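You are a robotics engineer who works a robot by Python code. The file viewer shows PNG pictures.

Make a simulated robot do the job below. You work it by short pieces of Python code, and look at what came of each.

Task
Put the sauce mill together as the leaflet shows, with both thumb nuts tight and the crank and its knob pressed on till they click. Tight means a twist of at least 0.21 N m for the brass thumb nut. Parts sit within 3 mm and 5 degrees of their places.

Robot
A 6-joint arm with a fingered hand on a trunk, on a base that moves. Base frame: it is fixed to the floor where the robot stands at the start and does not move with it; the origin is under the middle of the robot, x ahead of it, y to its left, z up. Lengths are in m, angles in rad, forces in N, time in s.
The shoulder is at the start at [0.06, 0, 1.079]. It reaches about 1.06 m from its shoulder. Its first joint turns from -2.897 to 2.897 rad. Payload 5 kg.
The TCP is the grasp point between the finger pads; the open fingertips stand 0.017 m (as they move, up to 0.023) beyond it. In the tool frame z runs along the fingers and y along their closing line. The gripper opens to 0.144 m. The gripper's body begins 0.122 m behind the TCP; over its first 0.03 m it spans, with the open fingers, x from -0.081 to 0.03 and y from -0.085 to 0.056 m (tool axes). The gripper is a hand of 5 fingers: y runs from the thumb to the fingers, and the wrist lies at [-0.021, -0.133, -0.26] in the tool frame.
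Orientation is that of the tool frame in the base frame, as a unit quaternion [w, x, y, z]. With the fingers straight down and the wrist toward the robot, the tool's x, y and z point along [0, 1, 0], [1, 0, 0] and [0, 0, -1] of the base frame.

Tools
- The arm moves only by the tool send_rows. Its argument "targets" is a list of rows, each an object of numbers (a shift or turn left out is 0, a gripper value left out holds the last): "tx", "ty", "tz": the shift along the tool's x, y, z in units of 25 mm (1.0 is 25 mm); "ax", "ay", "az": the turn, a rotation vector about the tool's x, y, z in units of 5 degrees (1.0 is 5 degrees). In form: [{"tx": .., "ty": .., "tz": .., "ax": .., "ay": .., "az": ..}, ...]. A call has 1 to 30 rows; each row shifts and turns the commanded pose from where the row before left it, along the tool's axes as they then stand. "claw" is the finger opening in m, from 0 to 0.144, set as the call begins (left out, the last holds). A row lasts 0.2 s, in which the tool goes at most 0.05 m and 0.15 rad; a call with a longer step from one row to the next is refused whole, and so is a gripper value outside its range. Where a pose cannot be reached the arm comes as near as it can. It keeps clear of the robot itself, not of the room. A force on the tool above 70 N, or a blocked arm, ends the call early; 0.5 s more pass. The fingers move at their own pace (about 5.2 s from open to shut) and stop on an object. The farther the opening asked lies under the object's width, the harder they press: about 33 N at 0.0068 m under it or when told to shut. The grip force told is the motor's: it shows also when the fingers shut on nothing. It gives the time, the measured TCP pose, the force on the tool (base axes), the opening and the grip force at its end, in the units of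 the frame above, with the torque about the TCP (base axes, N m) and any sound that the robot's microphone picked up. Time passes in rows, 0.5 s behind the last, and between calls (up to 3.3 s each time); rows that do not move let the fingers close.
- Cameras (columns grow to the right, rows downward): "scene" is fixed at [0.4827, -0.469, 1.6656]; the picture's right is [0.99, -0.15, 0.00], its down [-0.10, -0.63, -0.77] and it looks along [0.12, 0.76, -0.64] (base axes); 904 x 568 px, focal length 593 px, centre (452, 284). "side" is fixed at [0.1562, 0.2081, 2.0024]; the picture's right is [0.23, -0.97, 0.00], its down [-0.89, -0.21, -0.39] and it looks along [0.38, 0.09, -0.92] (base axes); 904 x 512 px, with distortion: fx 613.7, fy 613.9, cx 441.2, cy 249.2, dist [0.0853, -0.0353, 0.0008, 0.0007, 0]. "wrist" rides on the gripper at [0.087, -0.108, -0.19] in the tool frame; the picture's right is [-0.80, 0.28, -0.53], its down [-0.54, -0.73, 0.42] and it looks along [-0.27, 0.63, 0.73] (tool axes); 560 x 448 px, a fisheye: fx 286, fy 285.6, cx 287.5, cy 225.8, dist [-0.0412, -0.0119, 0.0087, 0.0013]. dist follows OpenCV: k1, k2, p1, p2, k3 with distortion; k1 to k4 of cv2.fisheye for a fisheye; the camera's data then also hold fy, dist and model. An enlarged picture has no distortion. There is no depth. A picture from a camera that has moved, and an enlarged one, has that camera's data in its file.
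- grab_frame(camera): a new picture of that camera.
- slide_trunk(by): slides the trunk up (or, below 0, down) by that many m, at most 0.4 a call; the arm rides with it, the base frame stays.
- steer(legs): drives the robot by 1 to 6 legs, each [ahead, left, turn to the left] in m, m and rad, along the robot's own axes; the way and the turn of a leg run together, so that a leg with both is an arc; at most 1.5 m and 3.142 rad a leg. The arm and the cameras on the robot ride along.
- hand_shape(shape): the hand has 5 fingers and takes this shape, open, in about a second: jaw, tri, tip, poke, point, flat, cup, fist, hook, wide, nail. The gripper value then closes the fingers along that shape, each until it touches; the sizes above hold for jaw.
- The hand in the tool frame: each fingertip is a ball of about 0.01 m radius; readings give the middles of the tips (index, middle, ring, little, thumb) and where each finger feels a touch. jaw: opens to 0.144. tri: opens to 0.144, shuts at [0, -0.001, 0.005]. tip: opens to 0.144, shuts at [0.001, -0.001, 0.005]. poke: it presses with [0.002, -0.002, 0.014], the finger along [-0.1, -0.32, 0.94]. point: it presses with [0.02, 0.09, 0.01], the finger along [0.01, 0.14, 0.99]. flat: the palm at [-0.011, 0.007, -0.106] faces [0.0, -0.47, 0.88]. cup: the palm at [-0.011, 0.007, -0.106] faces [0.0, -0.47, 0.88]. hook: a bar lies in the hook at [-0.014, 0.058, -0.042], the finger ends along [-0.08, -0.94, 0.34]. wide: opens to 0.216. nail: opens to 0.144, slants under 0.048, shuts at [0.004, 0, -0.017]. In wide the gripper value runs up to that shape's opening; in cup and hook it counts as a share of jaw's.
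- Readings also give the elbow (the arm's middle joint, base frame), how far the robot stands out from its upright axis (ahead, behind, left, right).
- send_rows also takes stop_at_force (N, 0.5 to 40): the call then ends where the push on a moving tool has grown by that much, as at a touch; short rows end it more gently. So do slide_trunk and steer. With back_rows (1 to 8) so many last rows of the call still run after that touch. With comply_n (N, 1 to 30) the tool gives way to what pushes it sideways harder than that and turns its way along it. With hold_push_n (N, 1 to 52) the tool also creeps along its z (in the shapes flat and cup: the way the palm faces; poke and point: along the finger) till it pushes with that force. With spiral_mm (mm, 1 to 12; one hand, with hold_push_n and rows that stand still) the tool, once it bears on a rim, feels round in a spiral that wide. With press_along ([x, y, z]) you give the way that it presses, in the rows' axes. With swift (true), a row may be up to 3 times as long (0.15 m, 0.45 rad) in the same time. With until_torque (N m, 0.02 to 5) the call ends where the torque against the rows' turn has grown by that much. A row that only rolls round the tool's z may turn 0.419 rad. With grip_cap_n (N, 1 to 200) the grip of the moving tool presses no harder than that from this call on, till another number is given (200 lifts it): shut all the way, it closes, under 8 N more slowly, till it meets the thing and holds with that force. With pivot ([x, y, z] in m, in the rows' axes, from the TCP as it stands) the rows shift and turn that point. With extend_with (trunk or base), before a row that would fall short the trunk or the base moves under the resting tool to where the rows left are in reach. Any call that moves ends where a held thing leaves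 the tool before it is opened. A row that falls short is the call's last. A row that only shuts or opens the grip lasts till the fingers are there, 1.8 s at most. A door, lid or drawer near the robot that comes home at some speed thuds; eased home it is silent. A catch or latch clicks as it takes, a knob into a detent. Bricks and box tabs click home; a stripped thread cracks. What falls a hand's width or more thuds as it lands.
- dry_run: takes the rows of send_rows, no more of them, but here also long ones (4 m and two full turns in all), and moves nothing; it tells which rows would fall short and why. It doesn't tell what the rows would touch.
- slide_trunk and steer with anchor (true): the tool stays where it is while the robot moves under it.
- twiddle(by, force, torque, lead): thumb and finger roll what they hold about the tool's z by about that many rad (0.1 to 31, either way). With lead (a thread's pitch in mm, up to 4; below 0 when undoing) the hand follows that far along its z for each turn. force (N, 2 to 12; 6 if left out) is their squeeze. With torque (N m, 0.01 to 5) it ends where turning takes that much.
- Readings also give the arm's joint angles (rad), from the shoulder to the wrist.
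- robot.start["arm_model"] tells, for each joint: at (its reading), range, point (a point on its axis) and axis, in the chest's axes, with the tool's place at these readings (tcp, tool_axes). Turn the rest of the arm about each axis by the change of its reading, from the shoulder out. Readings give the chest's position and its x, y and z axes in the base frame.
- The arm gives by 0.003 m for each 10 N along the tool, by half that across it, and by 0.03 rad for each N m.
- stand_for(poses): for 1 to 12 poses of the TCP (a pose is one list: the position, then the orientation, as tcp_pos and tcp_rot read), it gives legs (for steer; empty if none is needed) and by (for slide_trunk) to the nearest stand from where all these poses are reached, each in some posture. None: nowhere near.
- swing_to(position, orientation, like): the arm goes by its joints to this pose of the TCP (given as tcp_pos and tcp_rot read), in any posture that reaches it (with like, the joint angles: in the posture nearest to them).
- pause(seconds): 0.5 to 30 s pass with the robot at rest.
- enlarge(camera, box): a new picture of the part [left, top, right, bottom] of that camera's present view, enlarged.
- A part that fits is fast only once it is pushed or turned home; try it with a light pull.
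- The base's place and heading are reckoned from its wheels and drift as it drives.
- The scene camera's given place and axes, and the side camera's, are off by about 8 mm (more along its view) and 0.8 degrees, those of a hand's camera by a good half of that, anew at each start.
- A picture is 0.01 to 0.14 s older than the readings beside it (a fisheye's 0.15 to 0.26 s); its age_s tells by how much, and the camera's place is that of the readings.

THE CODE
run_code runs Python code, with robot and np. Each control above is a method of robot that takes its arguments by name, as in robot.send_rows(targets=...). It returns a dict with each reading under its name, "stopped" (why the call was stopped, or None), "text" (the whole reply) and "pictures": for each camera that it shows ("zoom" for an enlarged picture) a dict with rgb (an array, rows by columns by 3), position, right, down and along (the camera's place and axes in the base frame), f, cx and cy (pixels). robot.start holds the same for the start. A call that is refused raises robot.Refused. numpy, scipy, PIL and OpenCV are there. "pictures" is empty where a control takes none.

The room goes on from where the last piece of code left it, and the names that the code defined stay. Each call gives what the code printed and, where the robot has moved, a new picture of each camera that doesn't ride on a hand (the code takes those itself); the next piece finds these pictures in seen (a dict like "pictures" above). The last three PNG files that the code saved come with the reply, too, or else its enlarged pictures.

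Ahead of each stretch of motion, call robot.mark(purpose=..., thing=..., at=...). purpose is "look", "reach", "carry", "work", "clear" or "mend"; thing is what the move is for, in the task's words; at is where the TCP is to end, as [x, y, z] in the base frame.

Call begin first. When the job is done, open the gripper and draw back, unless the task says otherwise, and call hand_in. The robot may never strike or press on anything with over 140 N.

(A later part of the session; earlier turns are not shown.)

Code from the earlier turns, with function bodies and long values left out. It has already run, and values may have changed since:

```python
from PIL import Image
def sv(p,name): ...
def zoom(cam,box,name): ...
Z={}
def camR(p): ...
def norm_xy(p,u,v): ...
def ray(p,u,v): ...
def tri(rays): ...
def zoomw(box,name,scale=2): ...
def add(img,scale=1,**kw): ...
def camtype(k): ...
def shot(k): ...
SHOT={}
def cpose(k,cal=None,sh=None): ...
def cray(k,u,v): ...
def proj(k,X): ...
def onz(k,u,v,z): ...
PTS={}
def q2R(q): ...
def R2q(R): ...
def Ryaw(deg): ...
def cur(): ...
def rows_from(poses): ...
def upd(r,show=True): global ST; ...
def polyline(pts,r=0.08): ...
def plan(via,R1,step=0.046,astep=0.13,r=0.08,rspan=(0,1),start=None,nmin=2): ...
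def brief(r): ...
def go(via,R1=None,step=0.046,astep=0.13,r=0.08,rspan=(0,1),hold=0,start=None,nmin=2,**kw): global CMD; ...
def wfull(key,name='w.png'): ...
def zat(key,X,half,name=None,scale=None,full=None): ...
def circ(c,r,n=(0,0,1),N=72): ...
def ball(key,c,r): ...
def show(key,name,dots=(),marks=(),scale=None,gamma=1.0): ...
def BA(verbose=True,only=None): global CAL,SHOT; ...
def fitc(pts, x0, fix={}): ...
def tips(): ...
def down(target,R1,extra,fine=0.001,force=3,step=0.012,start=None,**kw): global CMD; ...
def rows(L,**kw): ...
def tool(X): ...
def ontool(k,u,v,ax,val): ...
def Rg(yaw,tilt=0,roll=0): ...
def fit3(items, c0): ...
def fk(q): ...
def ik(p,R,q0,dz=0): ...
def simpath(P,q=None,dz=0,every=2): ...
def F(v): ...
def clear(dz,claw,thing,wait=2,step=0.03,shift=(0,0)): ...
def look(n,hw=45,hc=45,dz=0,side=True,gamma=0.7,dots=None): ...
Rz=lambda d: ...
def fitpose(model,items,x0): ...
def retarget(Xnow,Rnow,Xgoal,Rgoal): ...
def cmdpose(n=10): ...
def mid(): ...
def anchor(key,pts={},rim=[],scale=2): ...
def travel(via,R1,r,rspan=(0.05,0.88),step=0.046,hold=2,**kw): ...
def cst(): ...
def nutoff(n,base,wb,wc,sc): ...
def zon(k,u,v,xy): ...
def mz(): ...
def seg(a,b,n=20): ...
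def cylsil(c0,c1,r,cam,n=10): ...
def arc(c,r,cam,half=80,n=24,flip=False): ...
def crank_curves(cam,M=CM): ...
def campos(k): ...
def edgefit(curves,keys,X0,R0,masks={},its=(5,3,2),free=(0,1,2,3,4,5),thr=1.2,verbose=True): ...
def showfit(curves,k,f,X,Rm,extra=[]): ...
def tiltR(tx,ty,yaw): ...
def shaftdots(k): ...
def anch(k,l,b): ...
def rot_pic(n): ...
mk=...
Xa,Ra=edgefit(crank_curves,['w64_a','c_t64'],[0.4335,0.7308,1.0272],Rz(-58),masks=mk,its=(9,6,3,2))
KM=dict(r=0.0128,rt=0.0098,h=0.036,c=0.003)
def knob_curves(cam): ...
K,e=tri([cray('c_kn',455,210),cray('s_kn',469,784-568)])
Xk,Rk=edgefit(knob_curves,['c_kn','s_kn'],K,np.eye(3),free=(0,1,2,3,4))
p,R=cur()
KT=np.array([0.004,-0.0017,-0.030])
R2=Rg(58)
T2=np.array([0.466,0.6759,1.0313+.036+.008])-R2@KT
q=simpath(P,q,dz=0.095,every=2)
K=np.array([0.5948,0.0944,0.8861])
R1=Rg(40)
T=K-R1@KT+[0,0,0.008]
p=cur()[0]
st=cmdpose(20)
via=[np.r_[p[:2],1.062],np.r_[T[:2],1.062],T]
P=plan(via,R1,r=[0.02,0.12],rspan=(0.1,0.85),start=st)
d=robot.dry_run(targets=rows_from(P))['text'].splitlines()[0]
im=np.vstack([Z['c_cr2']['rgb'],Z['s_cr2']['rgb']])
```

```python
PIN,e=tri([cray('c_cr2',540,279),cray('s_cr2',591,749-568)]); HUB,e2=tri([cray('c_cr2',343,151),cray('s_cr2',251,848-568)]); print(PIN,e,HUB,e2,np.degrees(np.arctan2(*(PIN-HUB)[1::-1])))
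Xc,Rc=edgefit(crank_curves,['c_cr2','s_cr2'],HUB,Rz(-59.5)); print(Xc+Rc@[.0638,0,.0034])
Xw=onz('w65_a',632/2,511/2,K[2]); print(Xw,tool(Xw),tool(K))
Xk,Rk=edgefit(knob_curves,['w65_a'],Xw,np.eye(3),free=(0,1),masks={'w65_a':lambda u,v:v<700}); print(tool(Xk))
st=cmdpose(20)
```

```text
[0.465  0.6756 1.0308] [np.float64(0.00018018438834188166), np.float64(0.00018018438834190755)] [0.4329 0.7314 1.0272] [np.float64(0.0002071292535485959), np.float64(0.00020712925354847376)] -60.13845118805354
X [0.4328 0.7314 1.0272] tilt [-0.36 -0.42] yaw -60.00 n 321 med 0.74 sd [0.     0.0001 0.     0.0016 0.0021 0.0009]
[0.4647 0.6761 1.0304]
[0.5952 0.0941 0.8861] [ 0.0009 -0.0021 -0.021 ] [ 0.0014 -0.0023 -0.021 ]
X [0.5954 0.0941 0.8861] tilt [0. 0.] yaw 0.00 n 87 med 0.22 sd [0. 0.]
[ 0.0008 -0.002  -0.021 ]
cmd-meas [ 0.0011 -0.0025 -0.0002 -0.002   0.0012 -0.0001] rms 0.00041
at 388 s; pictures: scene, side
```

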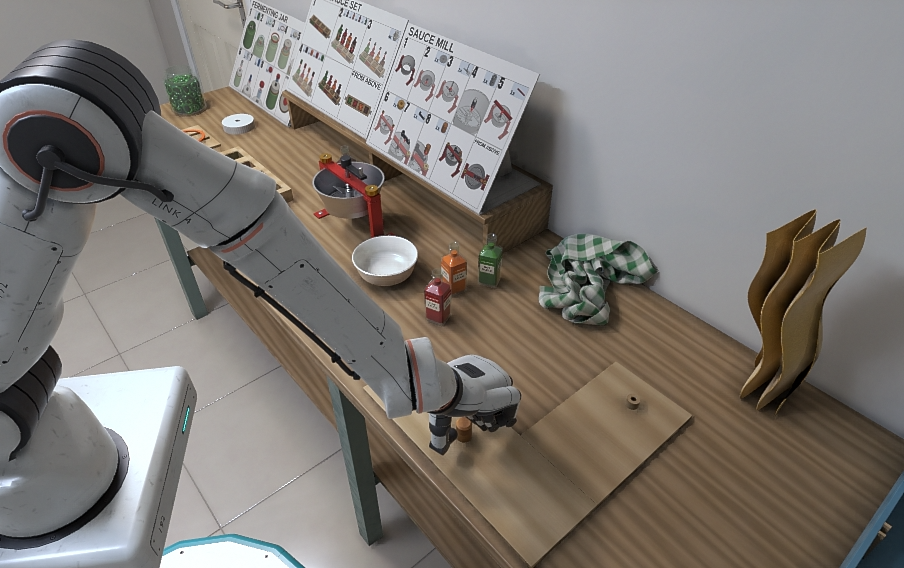

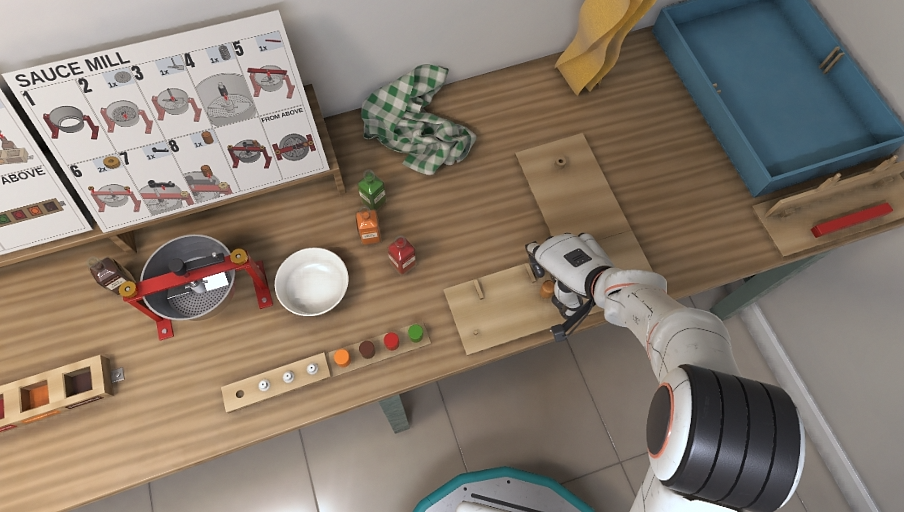

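```python
p,R=cur(); Kn=np.array([0.5952,0.0942,0.8861]); T=Kn-R@KT
robot.mark(purpose='reach',thing='knob',at=F(T))
r=go([T],R,step=0.004,start=((p+st[0])/2,R),claw=0.036)
o=tool(Kn); print(o)
if abs(o[0]-0.004)<0.0014 and abs(o[1]+0.0017)<0.002:
    r=rows([{'tx':0.}]*4,claw=0.0,grip_cap_n=13)
look(66,hw=55,hc=45,dz=-0.005,side=True)
```

```text
t 389.7 stopped None pos [0.598  0.09   0.8556] yaw 40.10 zax [ 0.0018 -0.0008] F [0.1, -0.7, 0.6] M [-0.02, 0.01, -0.04] w 0.0351 gf 0.1
  idx [0.0028, 0.0284, -0.0156] thumb [0.002, -0.0307, -0.0182] q [0.026, 0.543, 0.0, 2.094, 1.48, 0.475, -2.339] chest [0.0016, 0.0005, 1.1745]
  > joints allow a turn about the tool's z of: [0.175, -1.571]
  rows 4 err [-0.0012 -0.0021 -0.0005]
[ 0.005   0.0006 -0.0305]
at 390 s; pictures: scene, side, a.png, b.png, c.png
```

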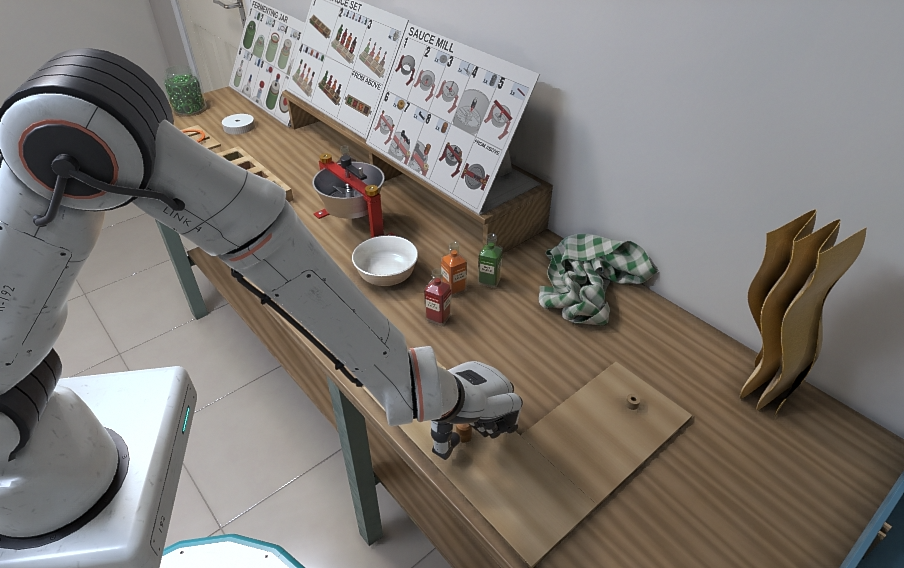

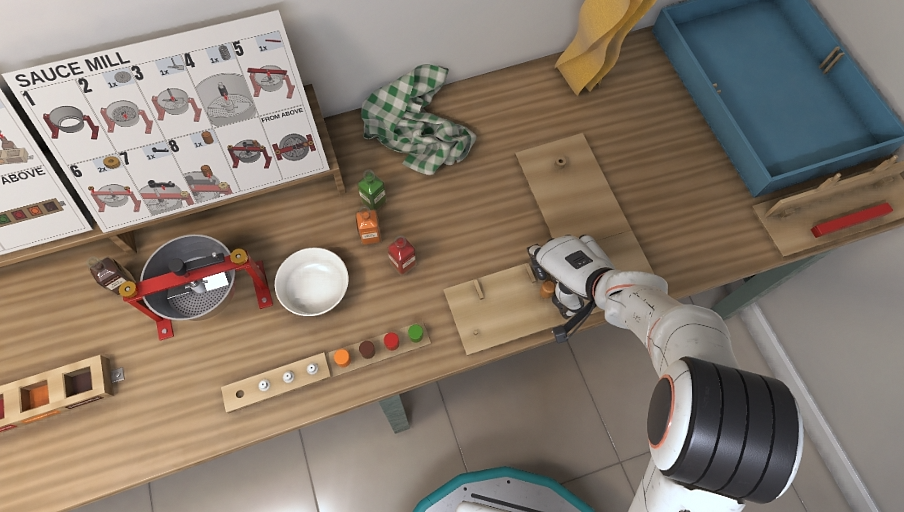

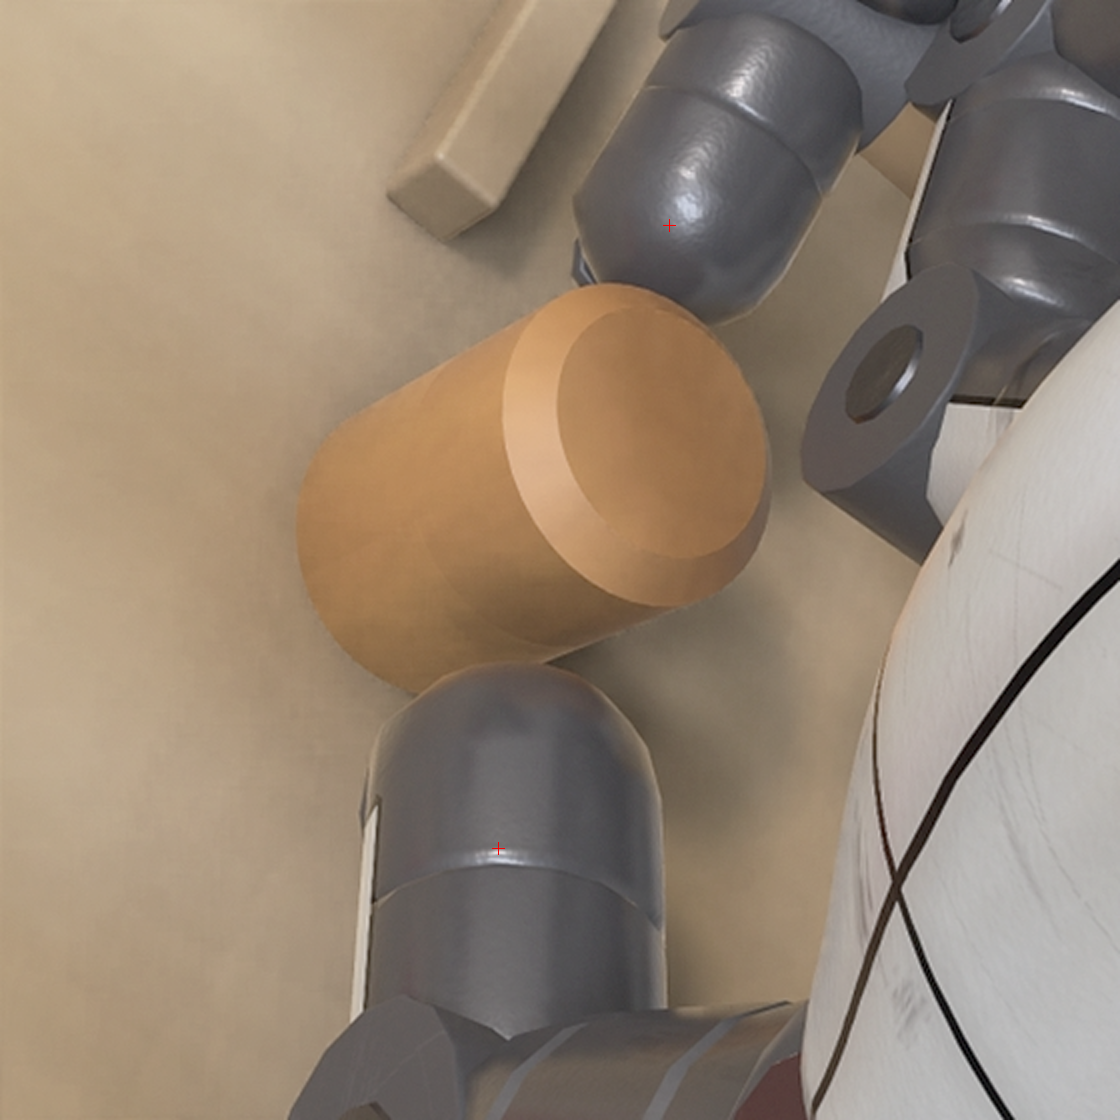

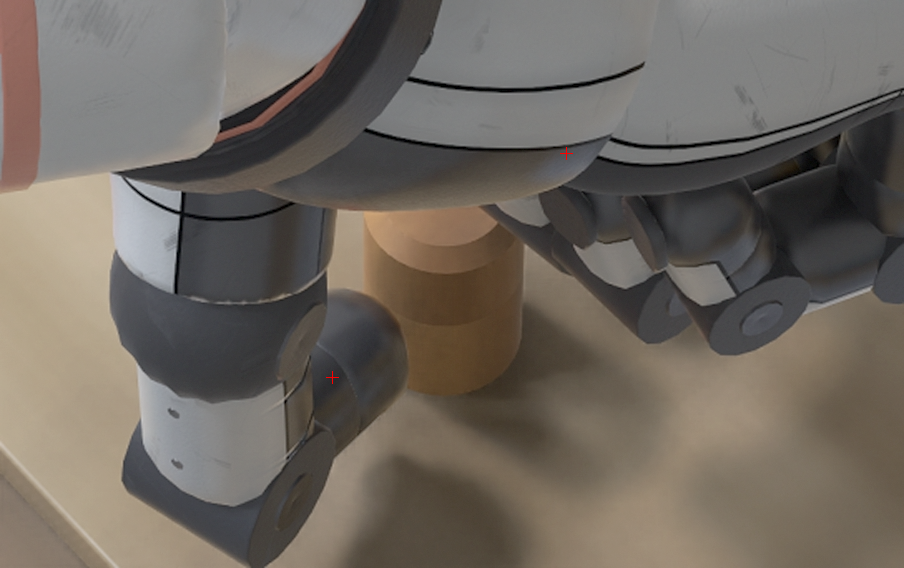

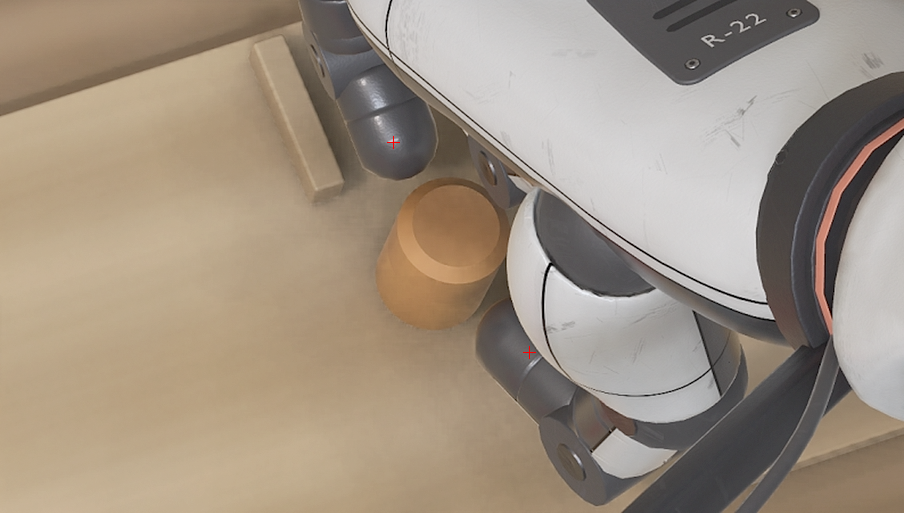

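```python
Xw=onz('w66_a',662/2,431/2,K[2]); o=(tool(Xw)*2+tool(Kn))/3; print(tool(Xw),o)
d=(o-KT)*0.8; d[2]=0; print(d)
r=rows([{'tx':d[0]/.025,'ty':d[1]/.025}]+[{'tx':0.}]*5,claw=0.0,grip_cap_n=13)
look(67,hw=55,hc=45,dz=-0.005,side=True)
```

```text
[ 0.0055  0.0001 -0.0305] [ 0.0053  0.0002 -0.0305]
[0.0011 0.0016 0.    ]
t 391.3 stopped None pos [0.6004 0.0929 0.8552] yaw 40.10 zax [ 0.0028 -0.0035] F [0.9, -0.7, -0.2] M [-0.01, 0.02, 0.03] w 0.0197 gf 12.6
  idx [0.0039, 0.0191, -0.0151] thumb [0.0042, -0.0221, -0.0178] q [0.019, 0.546, 0.0, 2.091, 1.487, 0.469, -2.339] chest [0.0017, 0.0005, 1.1745]
  > mean force: [0.27, -0.13, 0.22]
  > touch: [[0.003, 0.0119, -0.0158], -, -, -, [0.0036, -0.0139, -0.0184]]
  > joints allow a turn about the tool's z of: [0.175, -1.571]
at 391 s; pictures: scene, side, a.png, b.png, c.png
```

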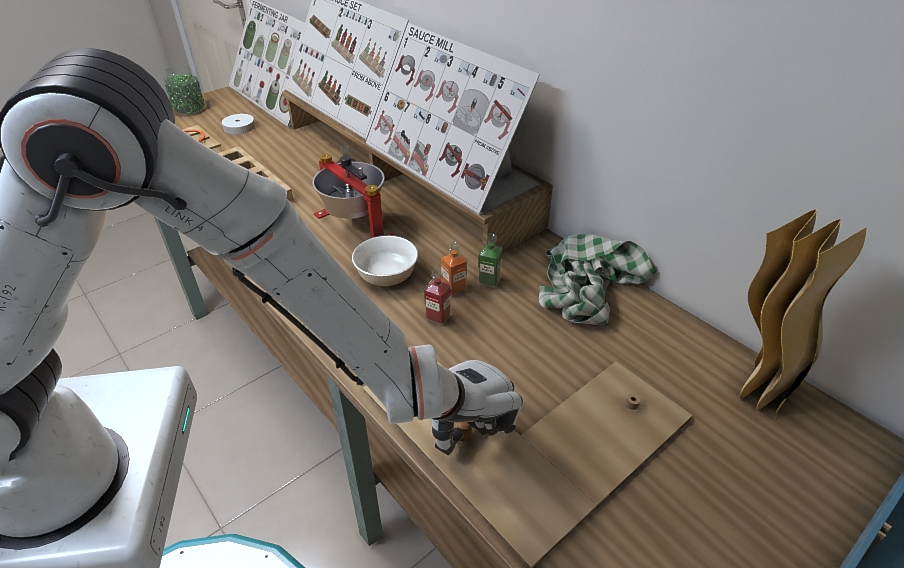

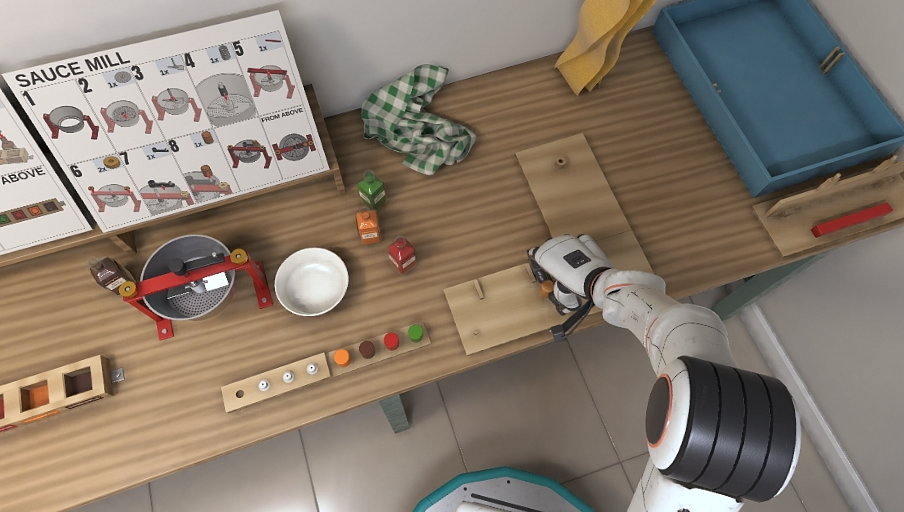

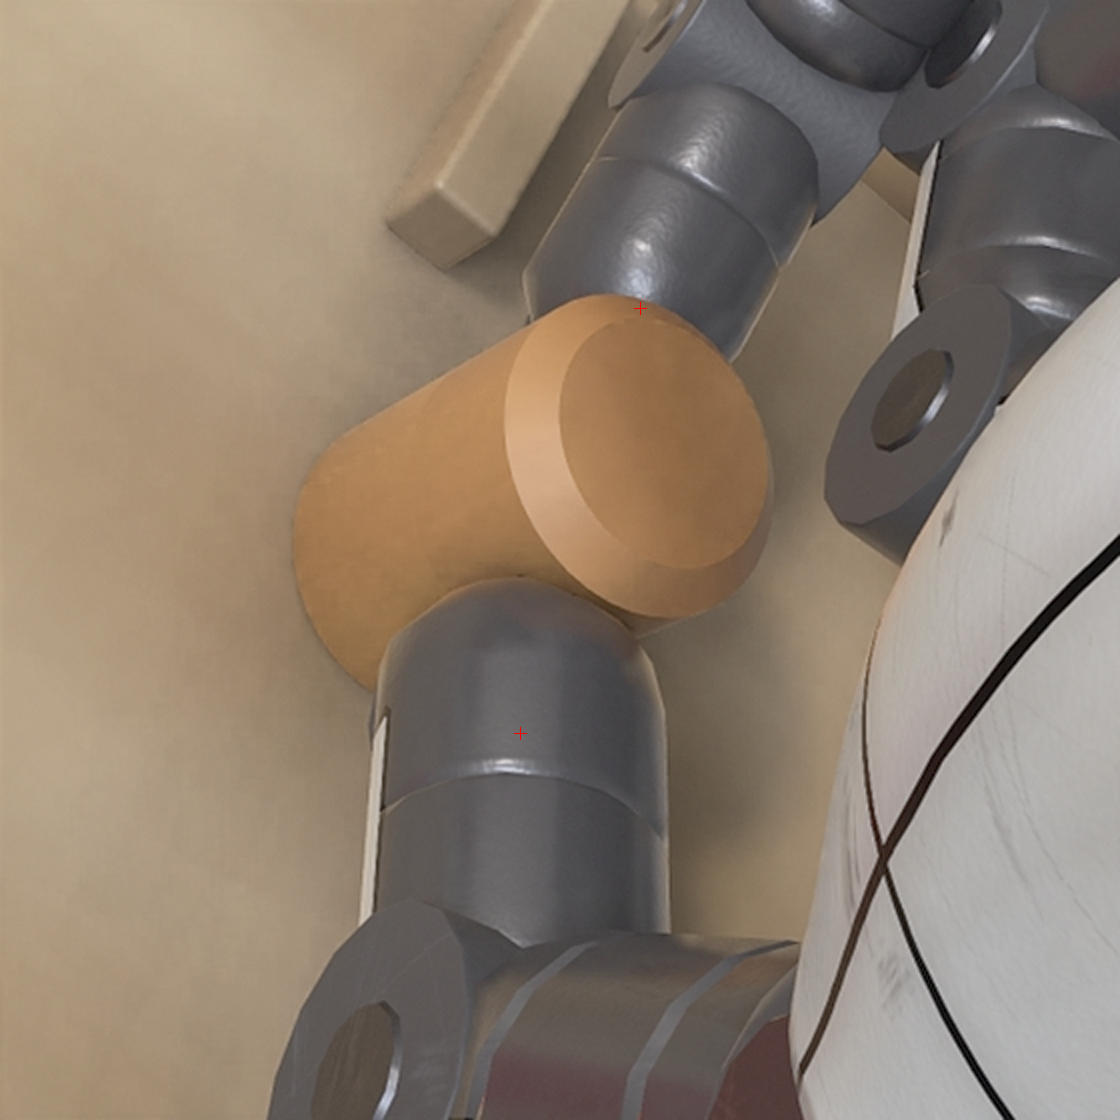

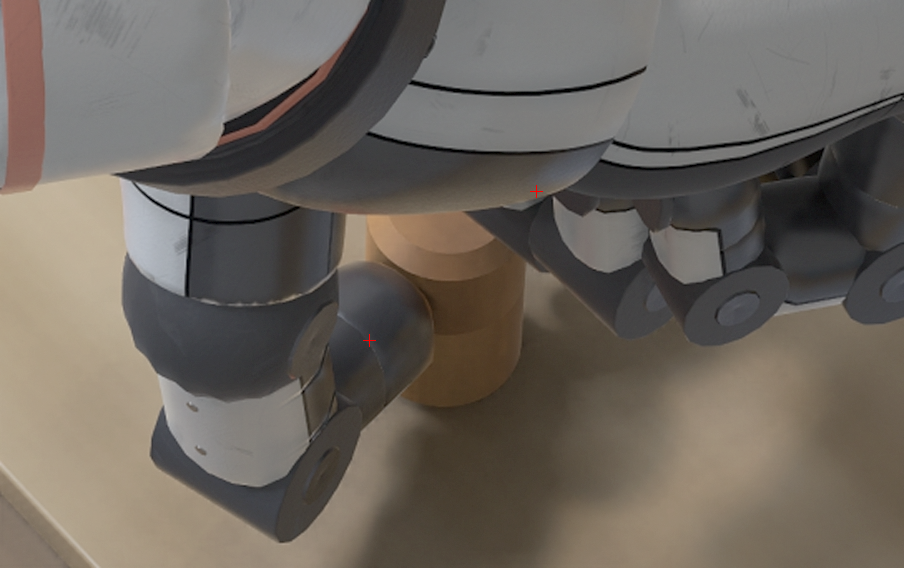

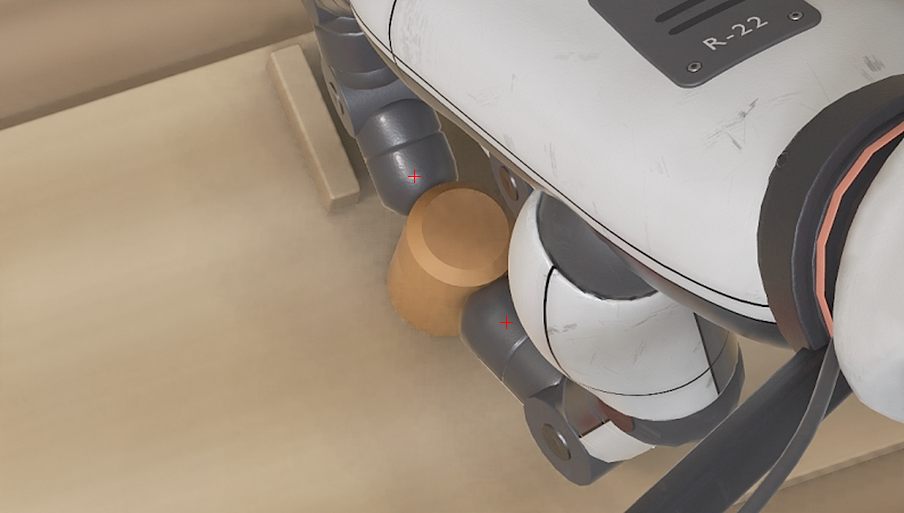

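```python
p,R=cur(); X0=onz('w67_a',664/2,443/2,K[2])
mk={'w67_a':lambda u,v:not(372<u<650 and v>572),'c_t67':lambda u,v:v>222 and not(u<438 and v>258),'s_t67':lambda u,v:u<500 and not(u>458 and v>284)}
Xk,Rk=edgefit(knob_curves,['w67_a','c_t67','s_t67'],X0,np.eye(3),free=(0,1,2,3,4),masks=mk,its=(8,5,3,2)); print(tool(Xk))
KT=tool(Xk); KR=R.T@Rk
assert np.linalg.norm(Rk[:2,2])<0.08
PIN=np.array([0.4649,0.6758,1.0306])
T,R1=retarget(Xk,Rk,PIN+[0,0,0.036+0.009],Rz(15)); print(T)
robot.mark(purpose='carry',thing='knob',at=F(T))
st=cmdpose(20); via=[np.r_[p[:2],1.068],np.r_[T[:2],1.068],T]
P=plan(via,R1,r=[0.12,0.02],rspan=(0.1,0.7),start=st)
d=robot.dry_run(targets=rows_from(P))['text'].splitlines()[0]; print(len(P),d); assert d.startswith('every')
r=go(via,R1,r=[0.12,0.02],rspan=(0.1,0.7),start=st,hold=2)
look(68,hw=55,hc=35,dz=-0.015,side=True)
```

```text
X [0.5958 0.0972 0.8855] tilt [0.8  0.66] yaw -0.00 n 183 med 0.54 sd [0.     0.     0.0001 0.0019 0.0021]
[ 0.0061 -0.0008 -0.0303]
[0.4708 0.6733 1.0453]
cmd-meas [ 0.0001 -0.      0.0007 -0.0016  0.0013  0.0012] rms 0.00045
22 every row is in reach
t 396.8 stopped None pos [0.4713 0.6748 1.0457] yaw 54.98 zax [0.0105 0.0134] F [0.6, 0.5, 0.7] M [-0.01, -0.01, -0.02] w 0.02 gf 13.4
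  idx [0.0039, 0.0191, -0.0151] thumb [0.0042, -0.0221, -0.0178] q [-1.004, 0.681, 0.0, 1.276, -0.209, 0.602, -0.072] chest [0.0009, 0.0032, 1.1738]
  > mean force: [-0.03, 0.02, -0.16]
  > touch: [[0.0029, 0.0114, -0.0161], -, -, -, [0.0054, -0.0139, -0.0184]]
  > joints allow a turn about the tool's z of: [1.222, -1.047]
  rows 23 err [0.0005 0.0015 0.0004]
at 397 s; pictures: scene, side, a.png, b.png, c.png
```

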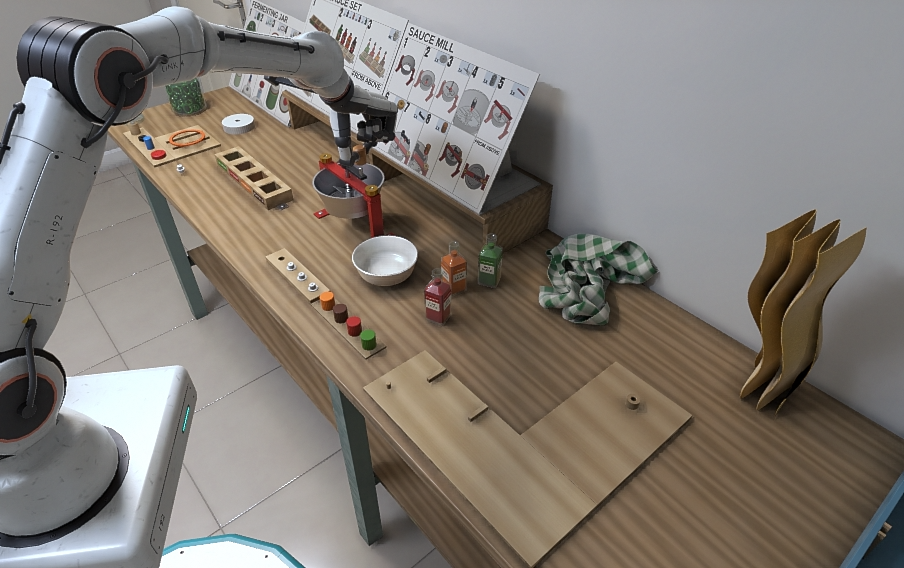

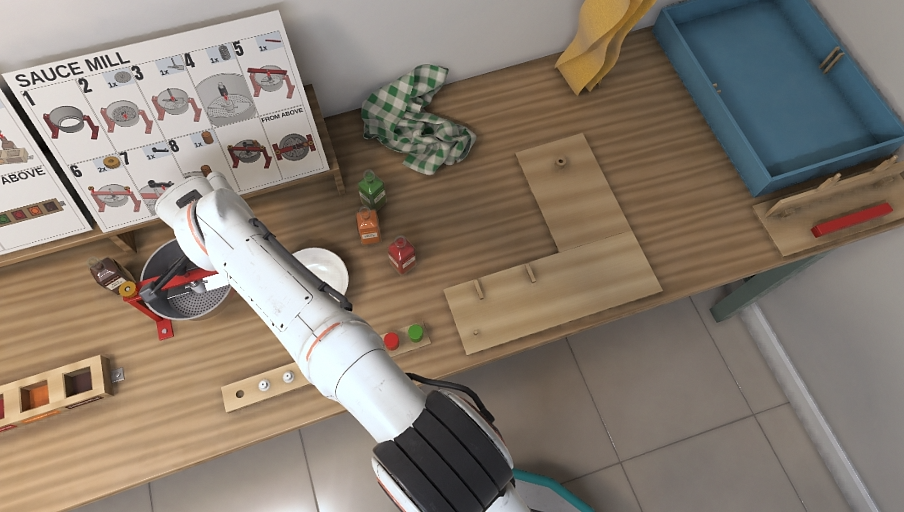

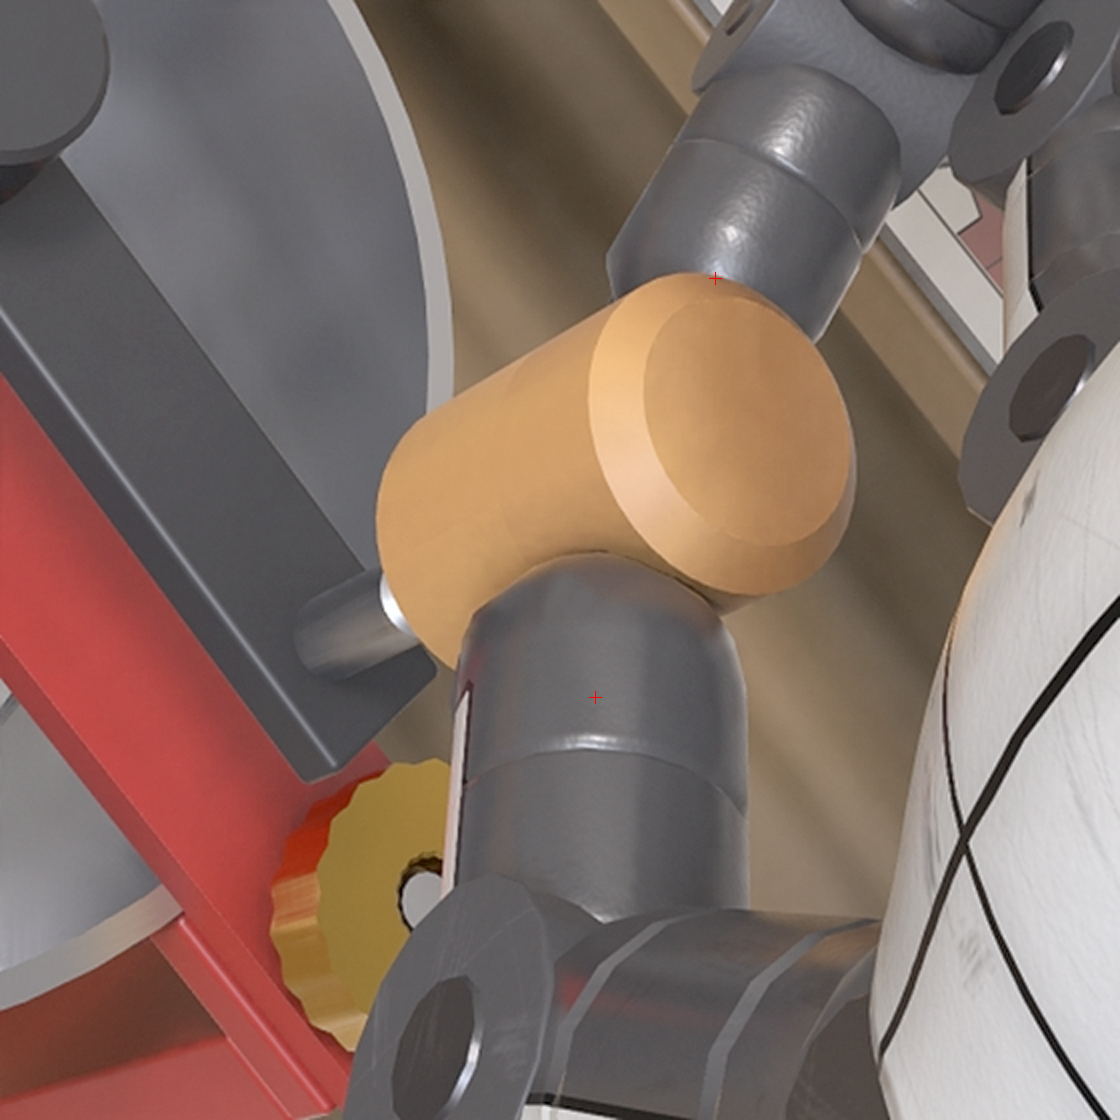

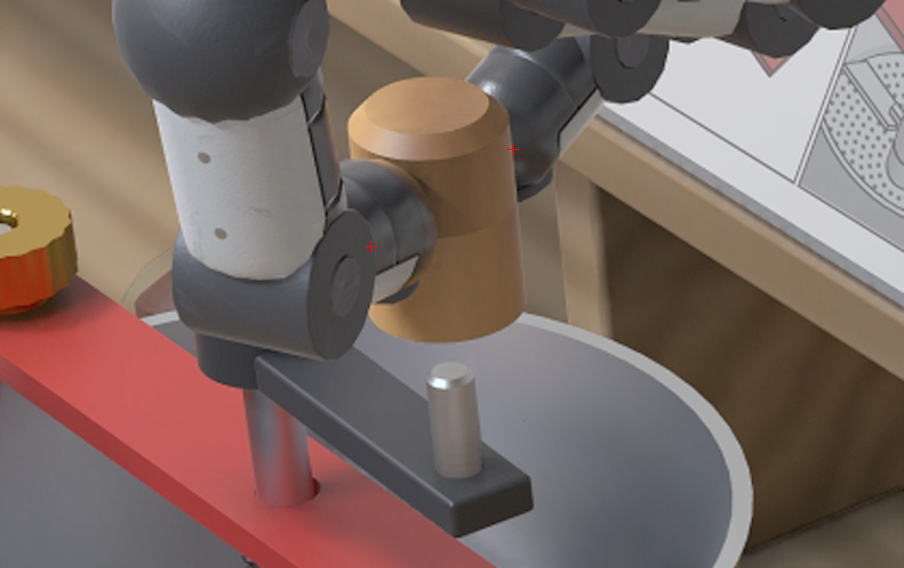

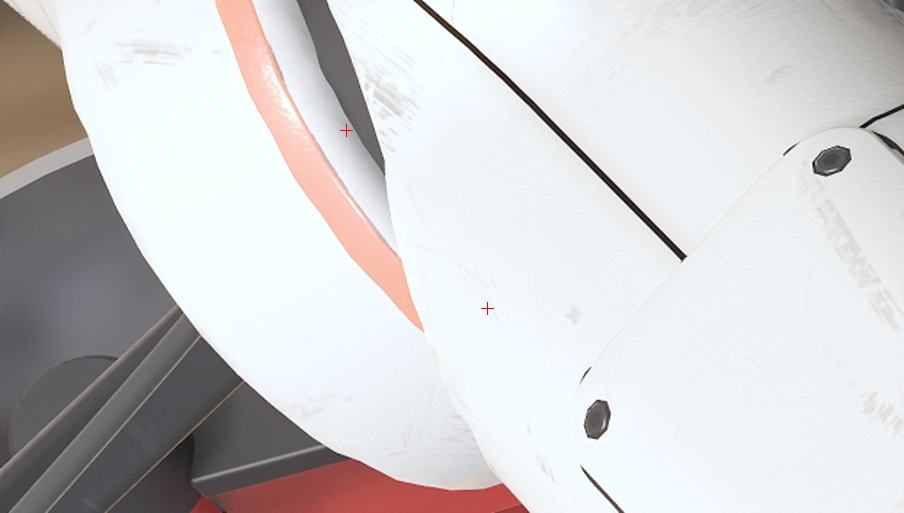

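```python
p,R=cur()
def pin_curves(cam):
    A=np.array
    return [arc(A([0,0,0.]),.003,cam,70,10),arc(A([0,0,-.001]),.004,cam,70,10),arc(A([0,0,-.0184]),.004,cam,70,12)]+cylsil(A([0,0,-.002]),A([0,0,-.017]),.004,cam,12)
Xp,_=edgefit(pin_curves,['w68_a','c_t68'],PIN,np.eye(3),free=(0,1,2),masks={'w68_a':lambda u,v:u<378+max(0,v-570)*0.45},its=(8,5,3,2)); print('pin',Xp-PIN)
mk={'w68_a':lambda u,v:not(452<u<730 and v>548),'c_t68':lambda u,v:not(u<440 and 152<v<312)}
Xk,Rk=edgefit(knob_curves,['w68_a','c_t68'],p+R@KT,R@KR,free=(0,1,2,3,4),masks=mk,its=(8,5,3,2)); print(tool(Xk),'mouth',Xk+Rk@[0,0,-.036]-Xp)
for k,f in(('w68_a','a.png'),('c_t68','b.png')): showfit(knob_curves,k,f,Xk,Rk,[np.concatenate([Xp+C for C in pin_curves(campos(k)-Xp)])])
st=cmdpose(24)
```

```text
X [0.4647 0.6752 1.0308] tilt [0. 0.] yaw 0.00 n 69 med 0.64 sd [0.     0.0001 0.0001]
pin [-0.0002 -0.0006  0.0002]
X [0.4646 0.6759 1.0784] tilt [-1.85 -0.77] yaw 14.88 n 125 med 0.44 sd [0.     0.     0.     0.0025 0.0028]
[ 0.0061 -0.0024 -0.0327] mouth [0.001  0.0012 0.0116]
cmd-meas [ 0.0001 -0.002   0.0002 -0.0008 -0.001  -0.0019] rms 0.00042
at 397 s; pictures: scene, side, a.png, b.png
```

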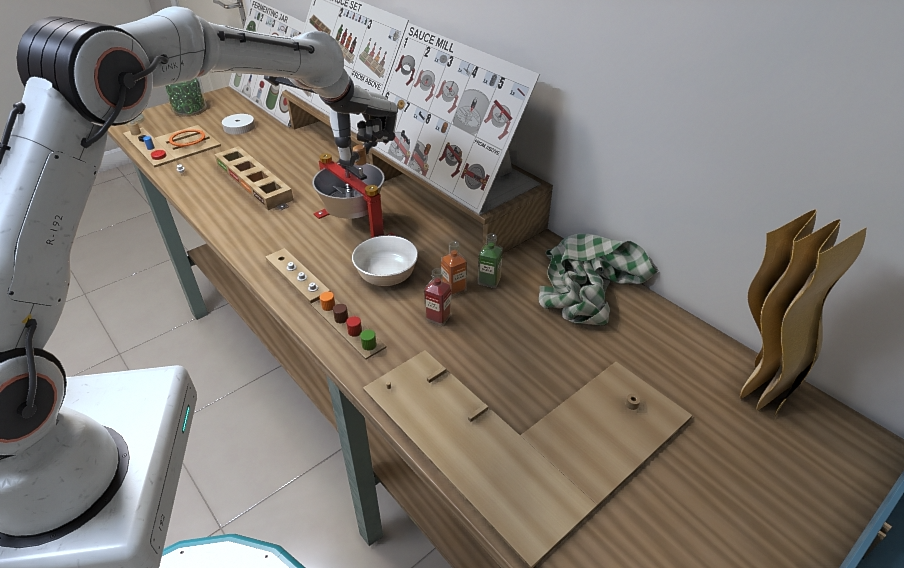

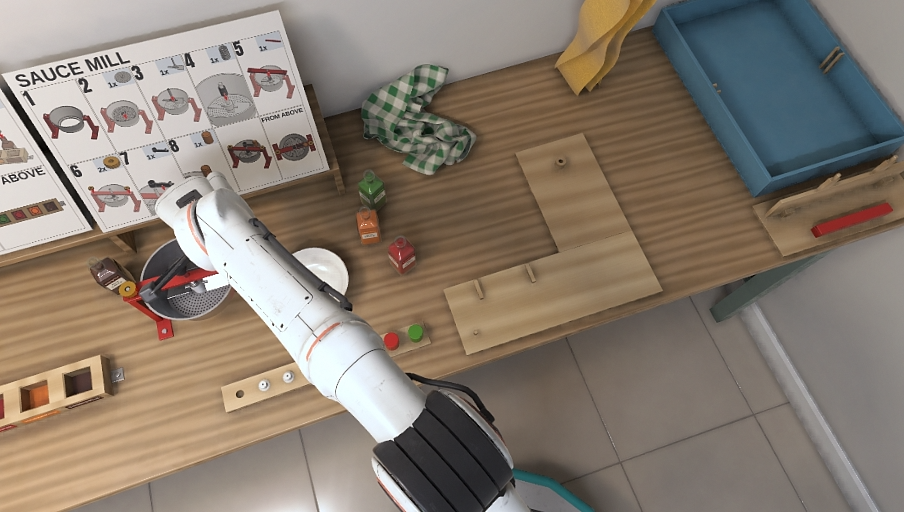

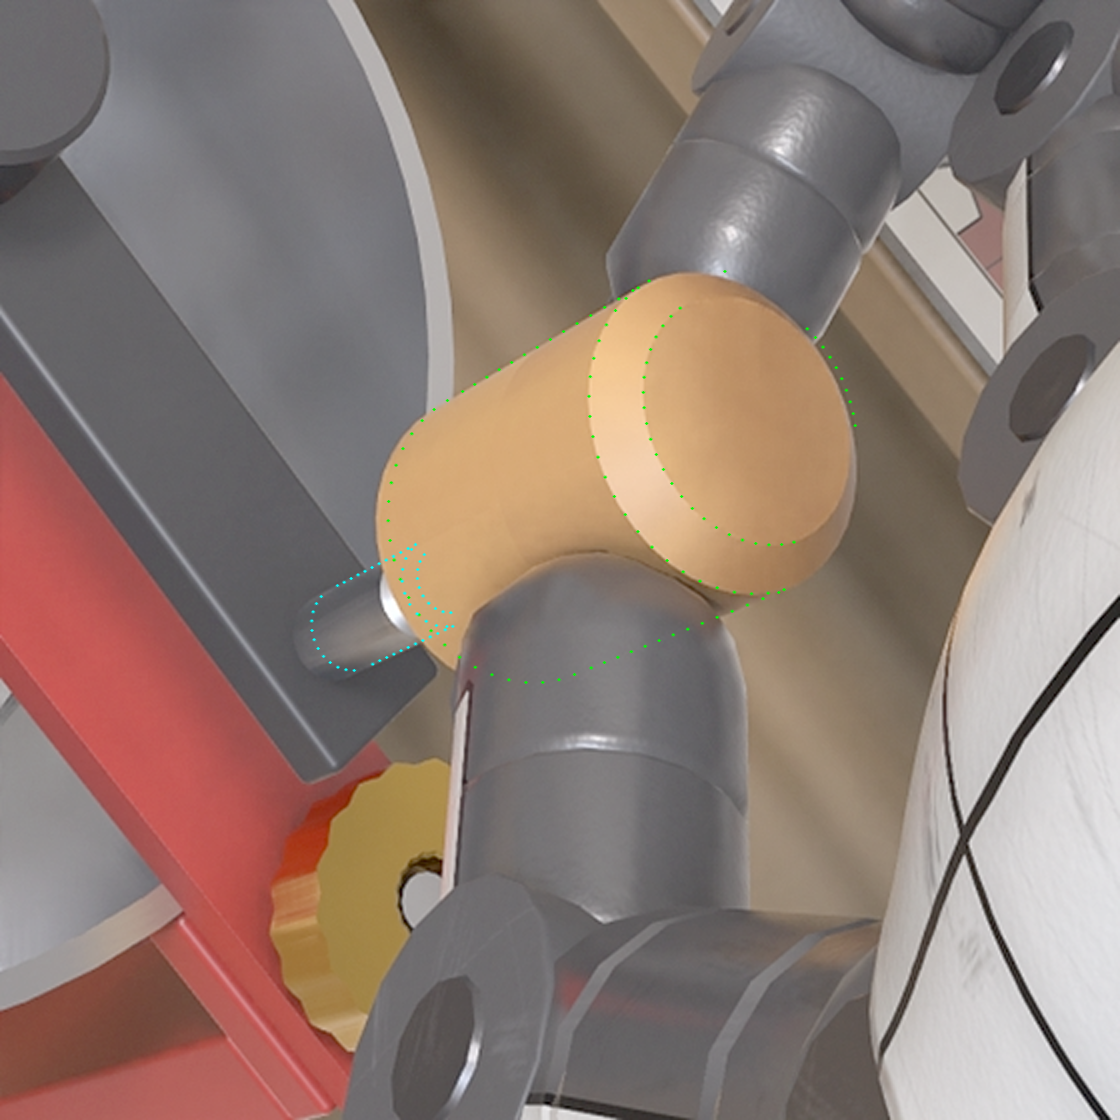

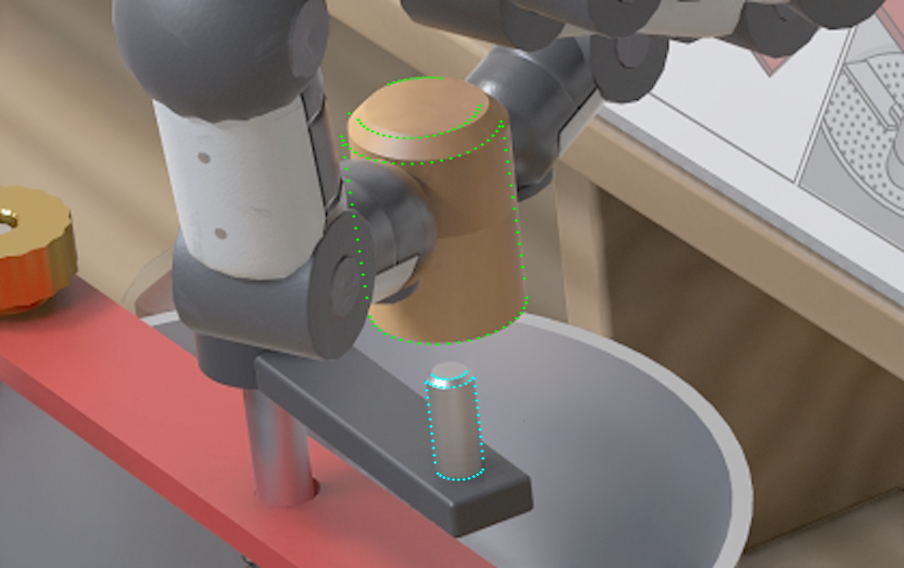

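```python
PIN=np.array([0.4647,0.6758,1.0307]); PTS['pinb']=PIN-[0,0,.0182]
def anchp(k,l,b):
    SHOT[shot(k)]=np.zeros(6)
    uv=proj(k,circ(PTS['pinb'],.004))*2; c=proj(k,PTS['pinb'])[0]*2
    anchor(k,{'pinb':(c[0]+l-uv[:,0].min(),c[1]+b-uv[:,1].max())})
anchp('w68_a',295,680)
Xp,_=edgefit(pin_curves,['w68_a','c_t68'],PIN,np.eye(3),free=(0,1,2),masks={'w68_a':lambda u,v:u<378+max(0,v-570)*0.45},its=(3,2,2),thr=0.6); print('pin',Xp-PIN)
X0,e=tri([cray('w68_a',747/2,422/2),cray('c_t68',426,105)]); print(X0,e)
Xk,Rk=edgefit(knob_curves,['w68_a','c_t68'],X0,Rz(15),free=(0,1,2,3,4),masks=mk,its=(5,3,2)); print(tool(Xk),'mouth',Xk+Rk@[0,0,-.036]-Xp)
for k,f in(('w68_a','a.png'),('c_t68','b.png')): showfit(knob_curves,k,f,Xk,Rk,[np.concatenate([Xp+C for C in pin_curves(campos(k)-Xp)])])
```

```text
shot [ 0.0006 -0.0006  0.0002  0.0031  0.003  -0.0005] res [-0.2  0.3 -0.1]
X [0.4647 0.6758 1.0304] tilt [0. 0.] yaw 0.00 n 84 med 0.52 sd [0.     0.0001 0.0001]
pin [-0.      0.     -0.0003]
[0.4658 0.6766 1.0784] [np.float64(5.654692521833095e-05), np.float64(5.6546925218318264e-05)]
X [0.4661 0.677  1.0781] tilt [1.35 0.54] yaw 15.00 n 157 med 0.6 sd [0.     0.     0.     0.0023 0.0025]
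[ 0.0054 -0.0007 -0.0325] mouth [0.0006 0.0008 0.0118]
at 397 s; pictures: a.png, b.png
```

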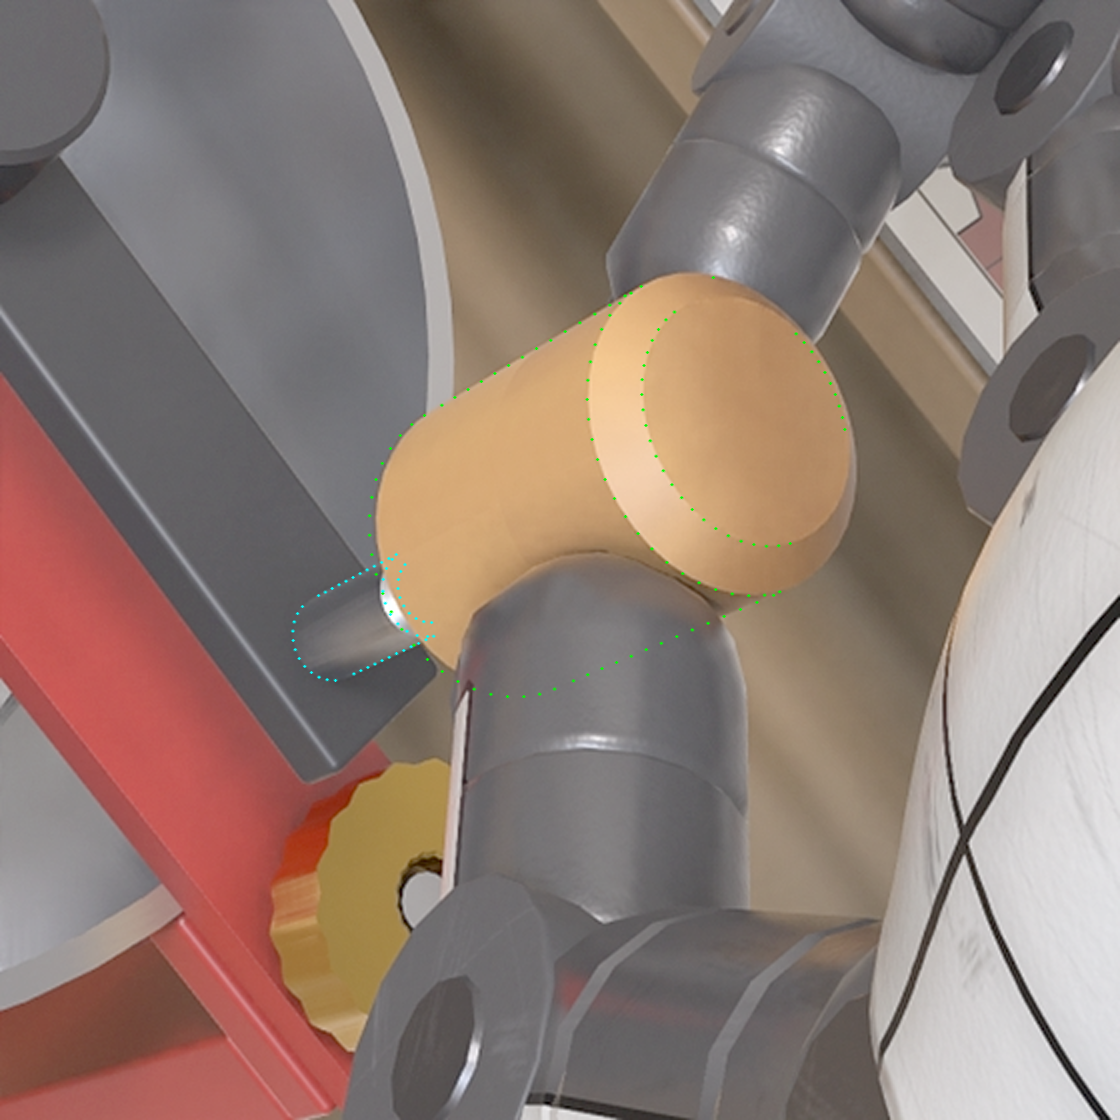

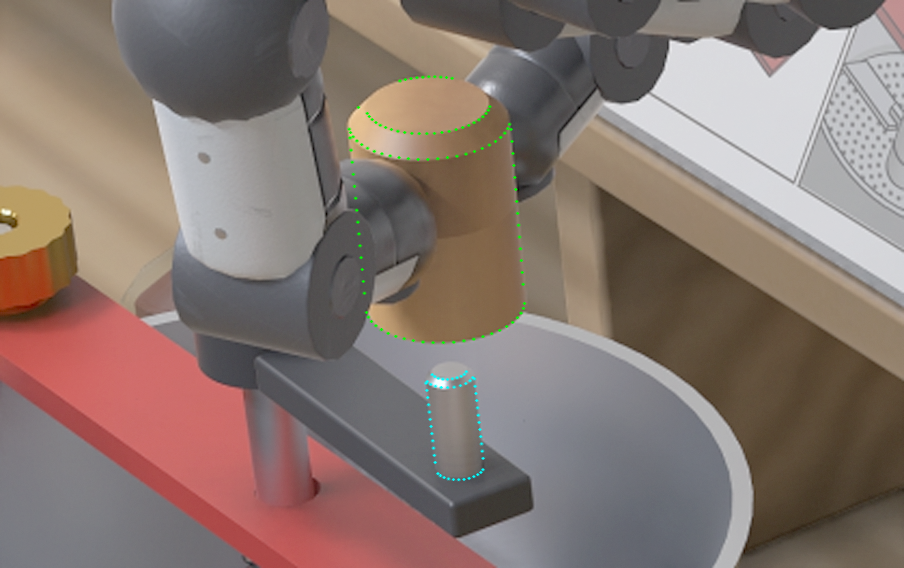

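```python
p,R=cur(); Rb=tiltR(0.8,0.1,15); Mo=Xp+[0.0007,0.0011,0.0118]; KM_T=tool(Mo)
T,R1=retarget(Mo,Rb,Xp+[0,0,0.0015],Rz(15))
r=go([T],R1,step=0.004,start=(st[0],R),hold=1)
look(69,hw=55,hc=35,dz=-0.015,side=False)
p,R=cur(); print('pred mouth',p+R@KM_T-Xp)
```

```text
t 397.9 stopped None pos [0.4704 0.6748 1.0356] yaw 54.98 zax [0.0169 0.0135] F [0.3, 0.3, -0.6] M [-0.02, -0.02, -0.01] w 0.02 gf 12.6
  idx [0.0039, 0.0191, -0.0151] thumb [0.0042, -0.0221, -0.0178] q [-1.009, 0.689, 0.0, 1.292, -0.223, 0.574, -0.044] chest [0.001, 0.0033, 1.1738]
  > touch: [[0.0029, 0.0123, -0.0161], -, -, -, [0.005, -0.0139, -0.0175]]
  > joints allow a turn about the tool's z of: [1.396, 0.0]
  rows 5 err [-0.0002  0.0011  0.0001]
pred mouth [-0.0002  0.0011  0.0017]
at 398 s; pictures: scene, side, a.png, b.png
```

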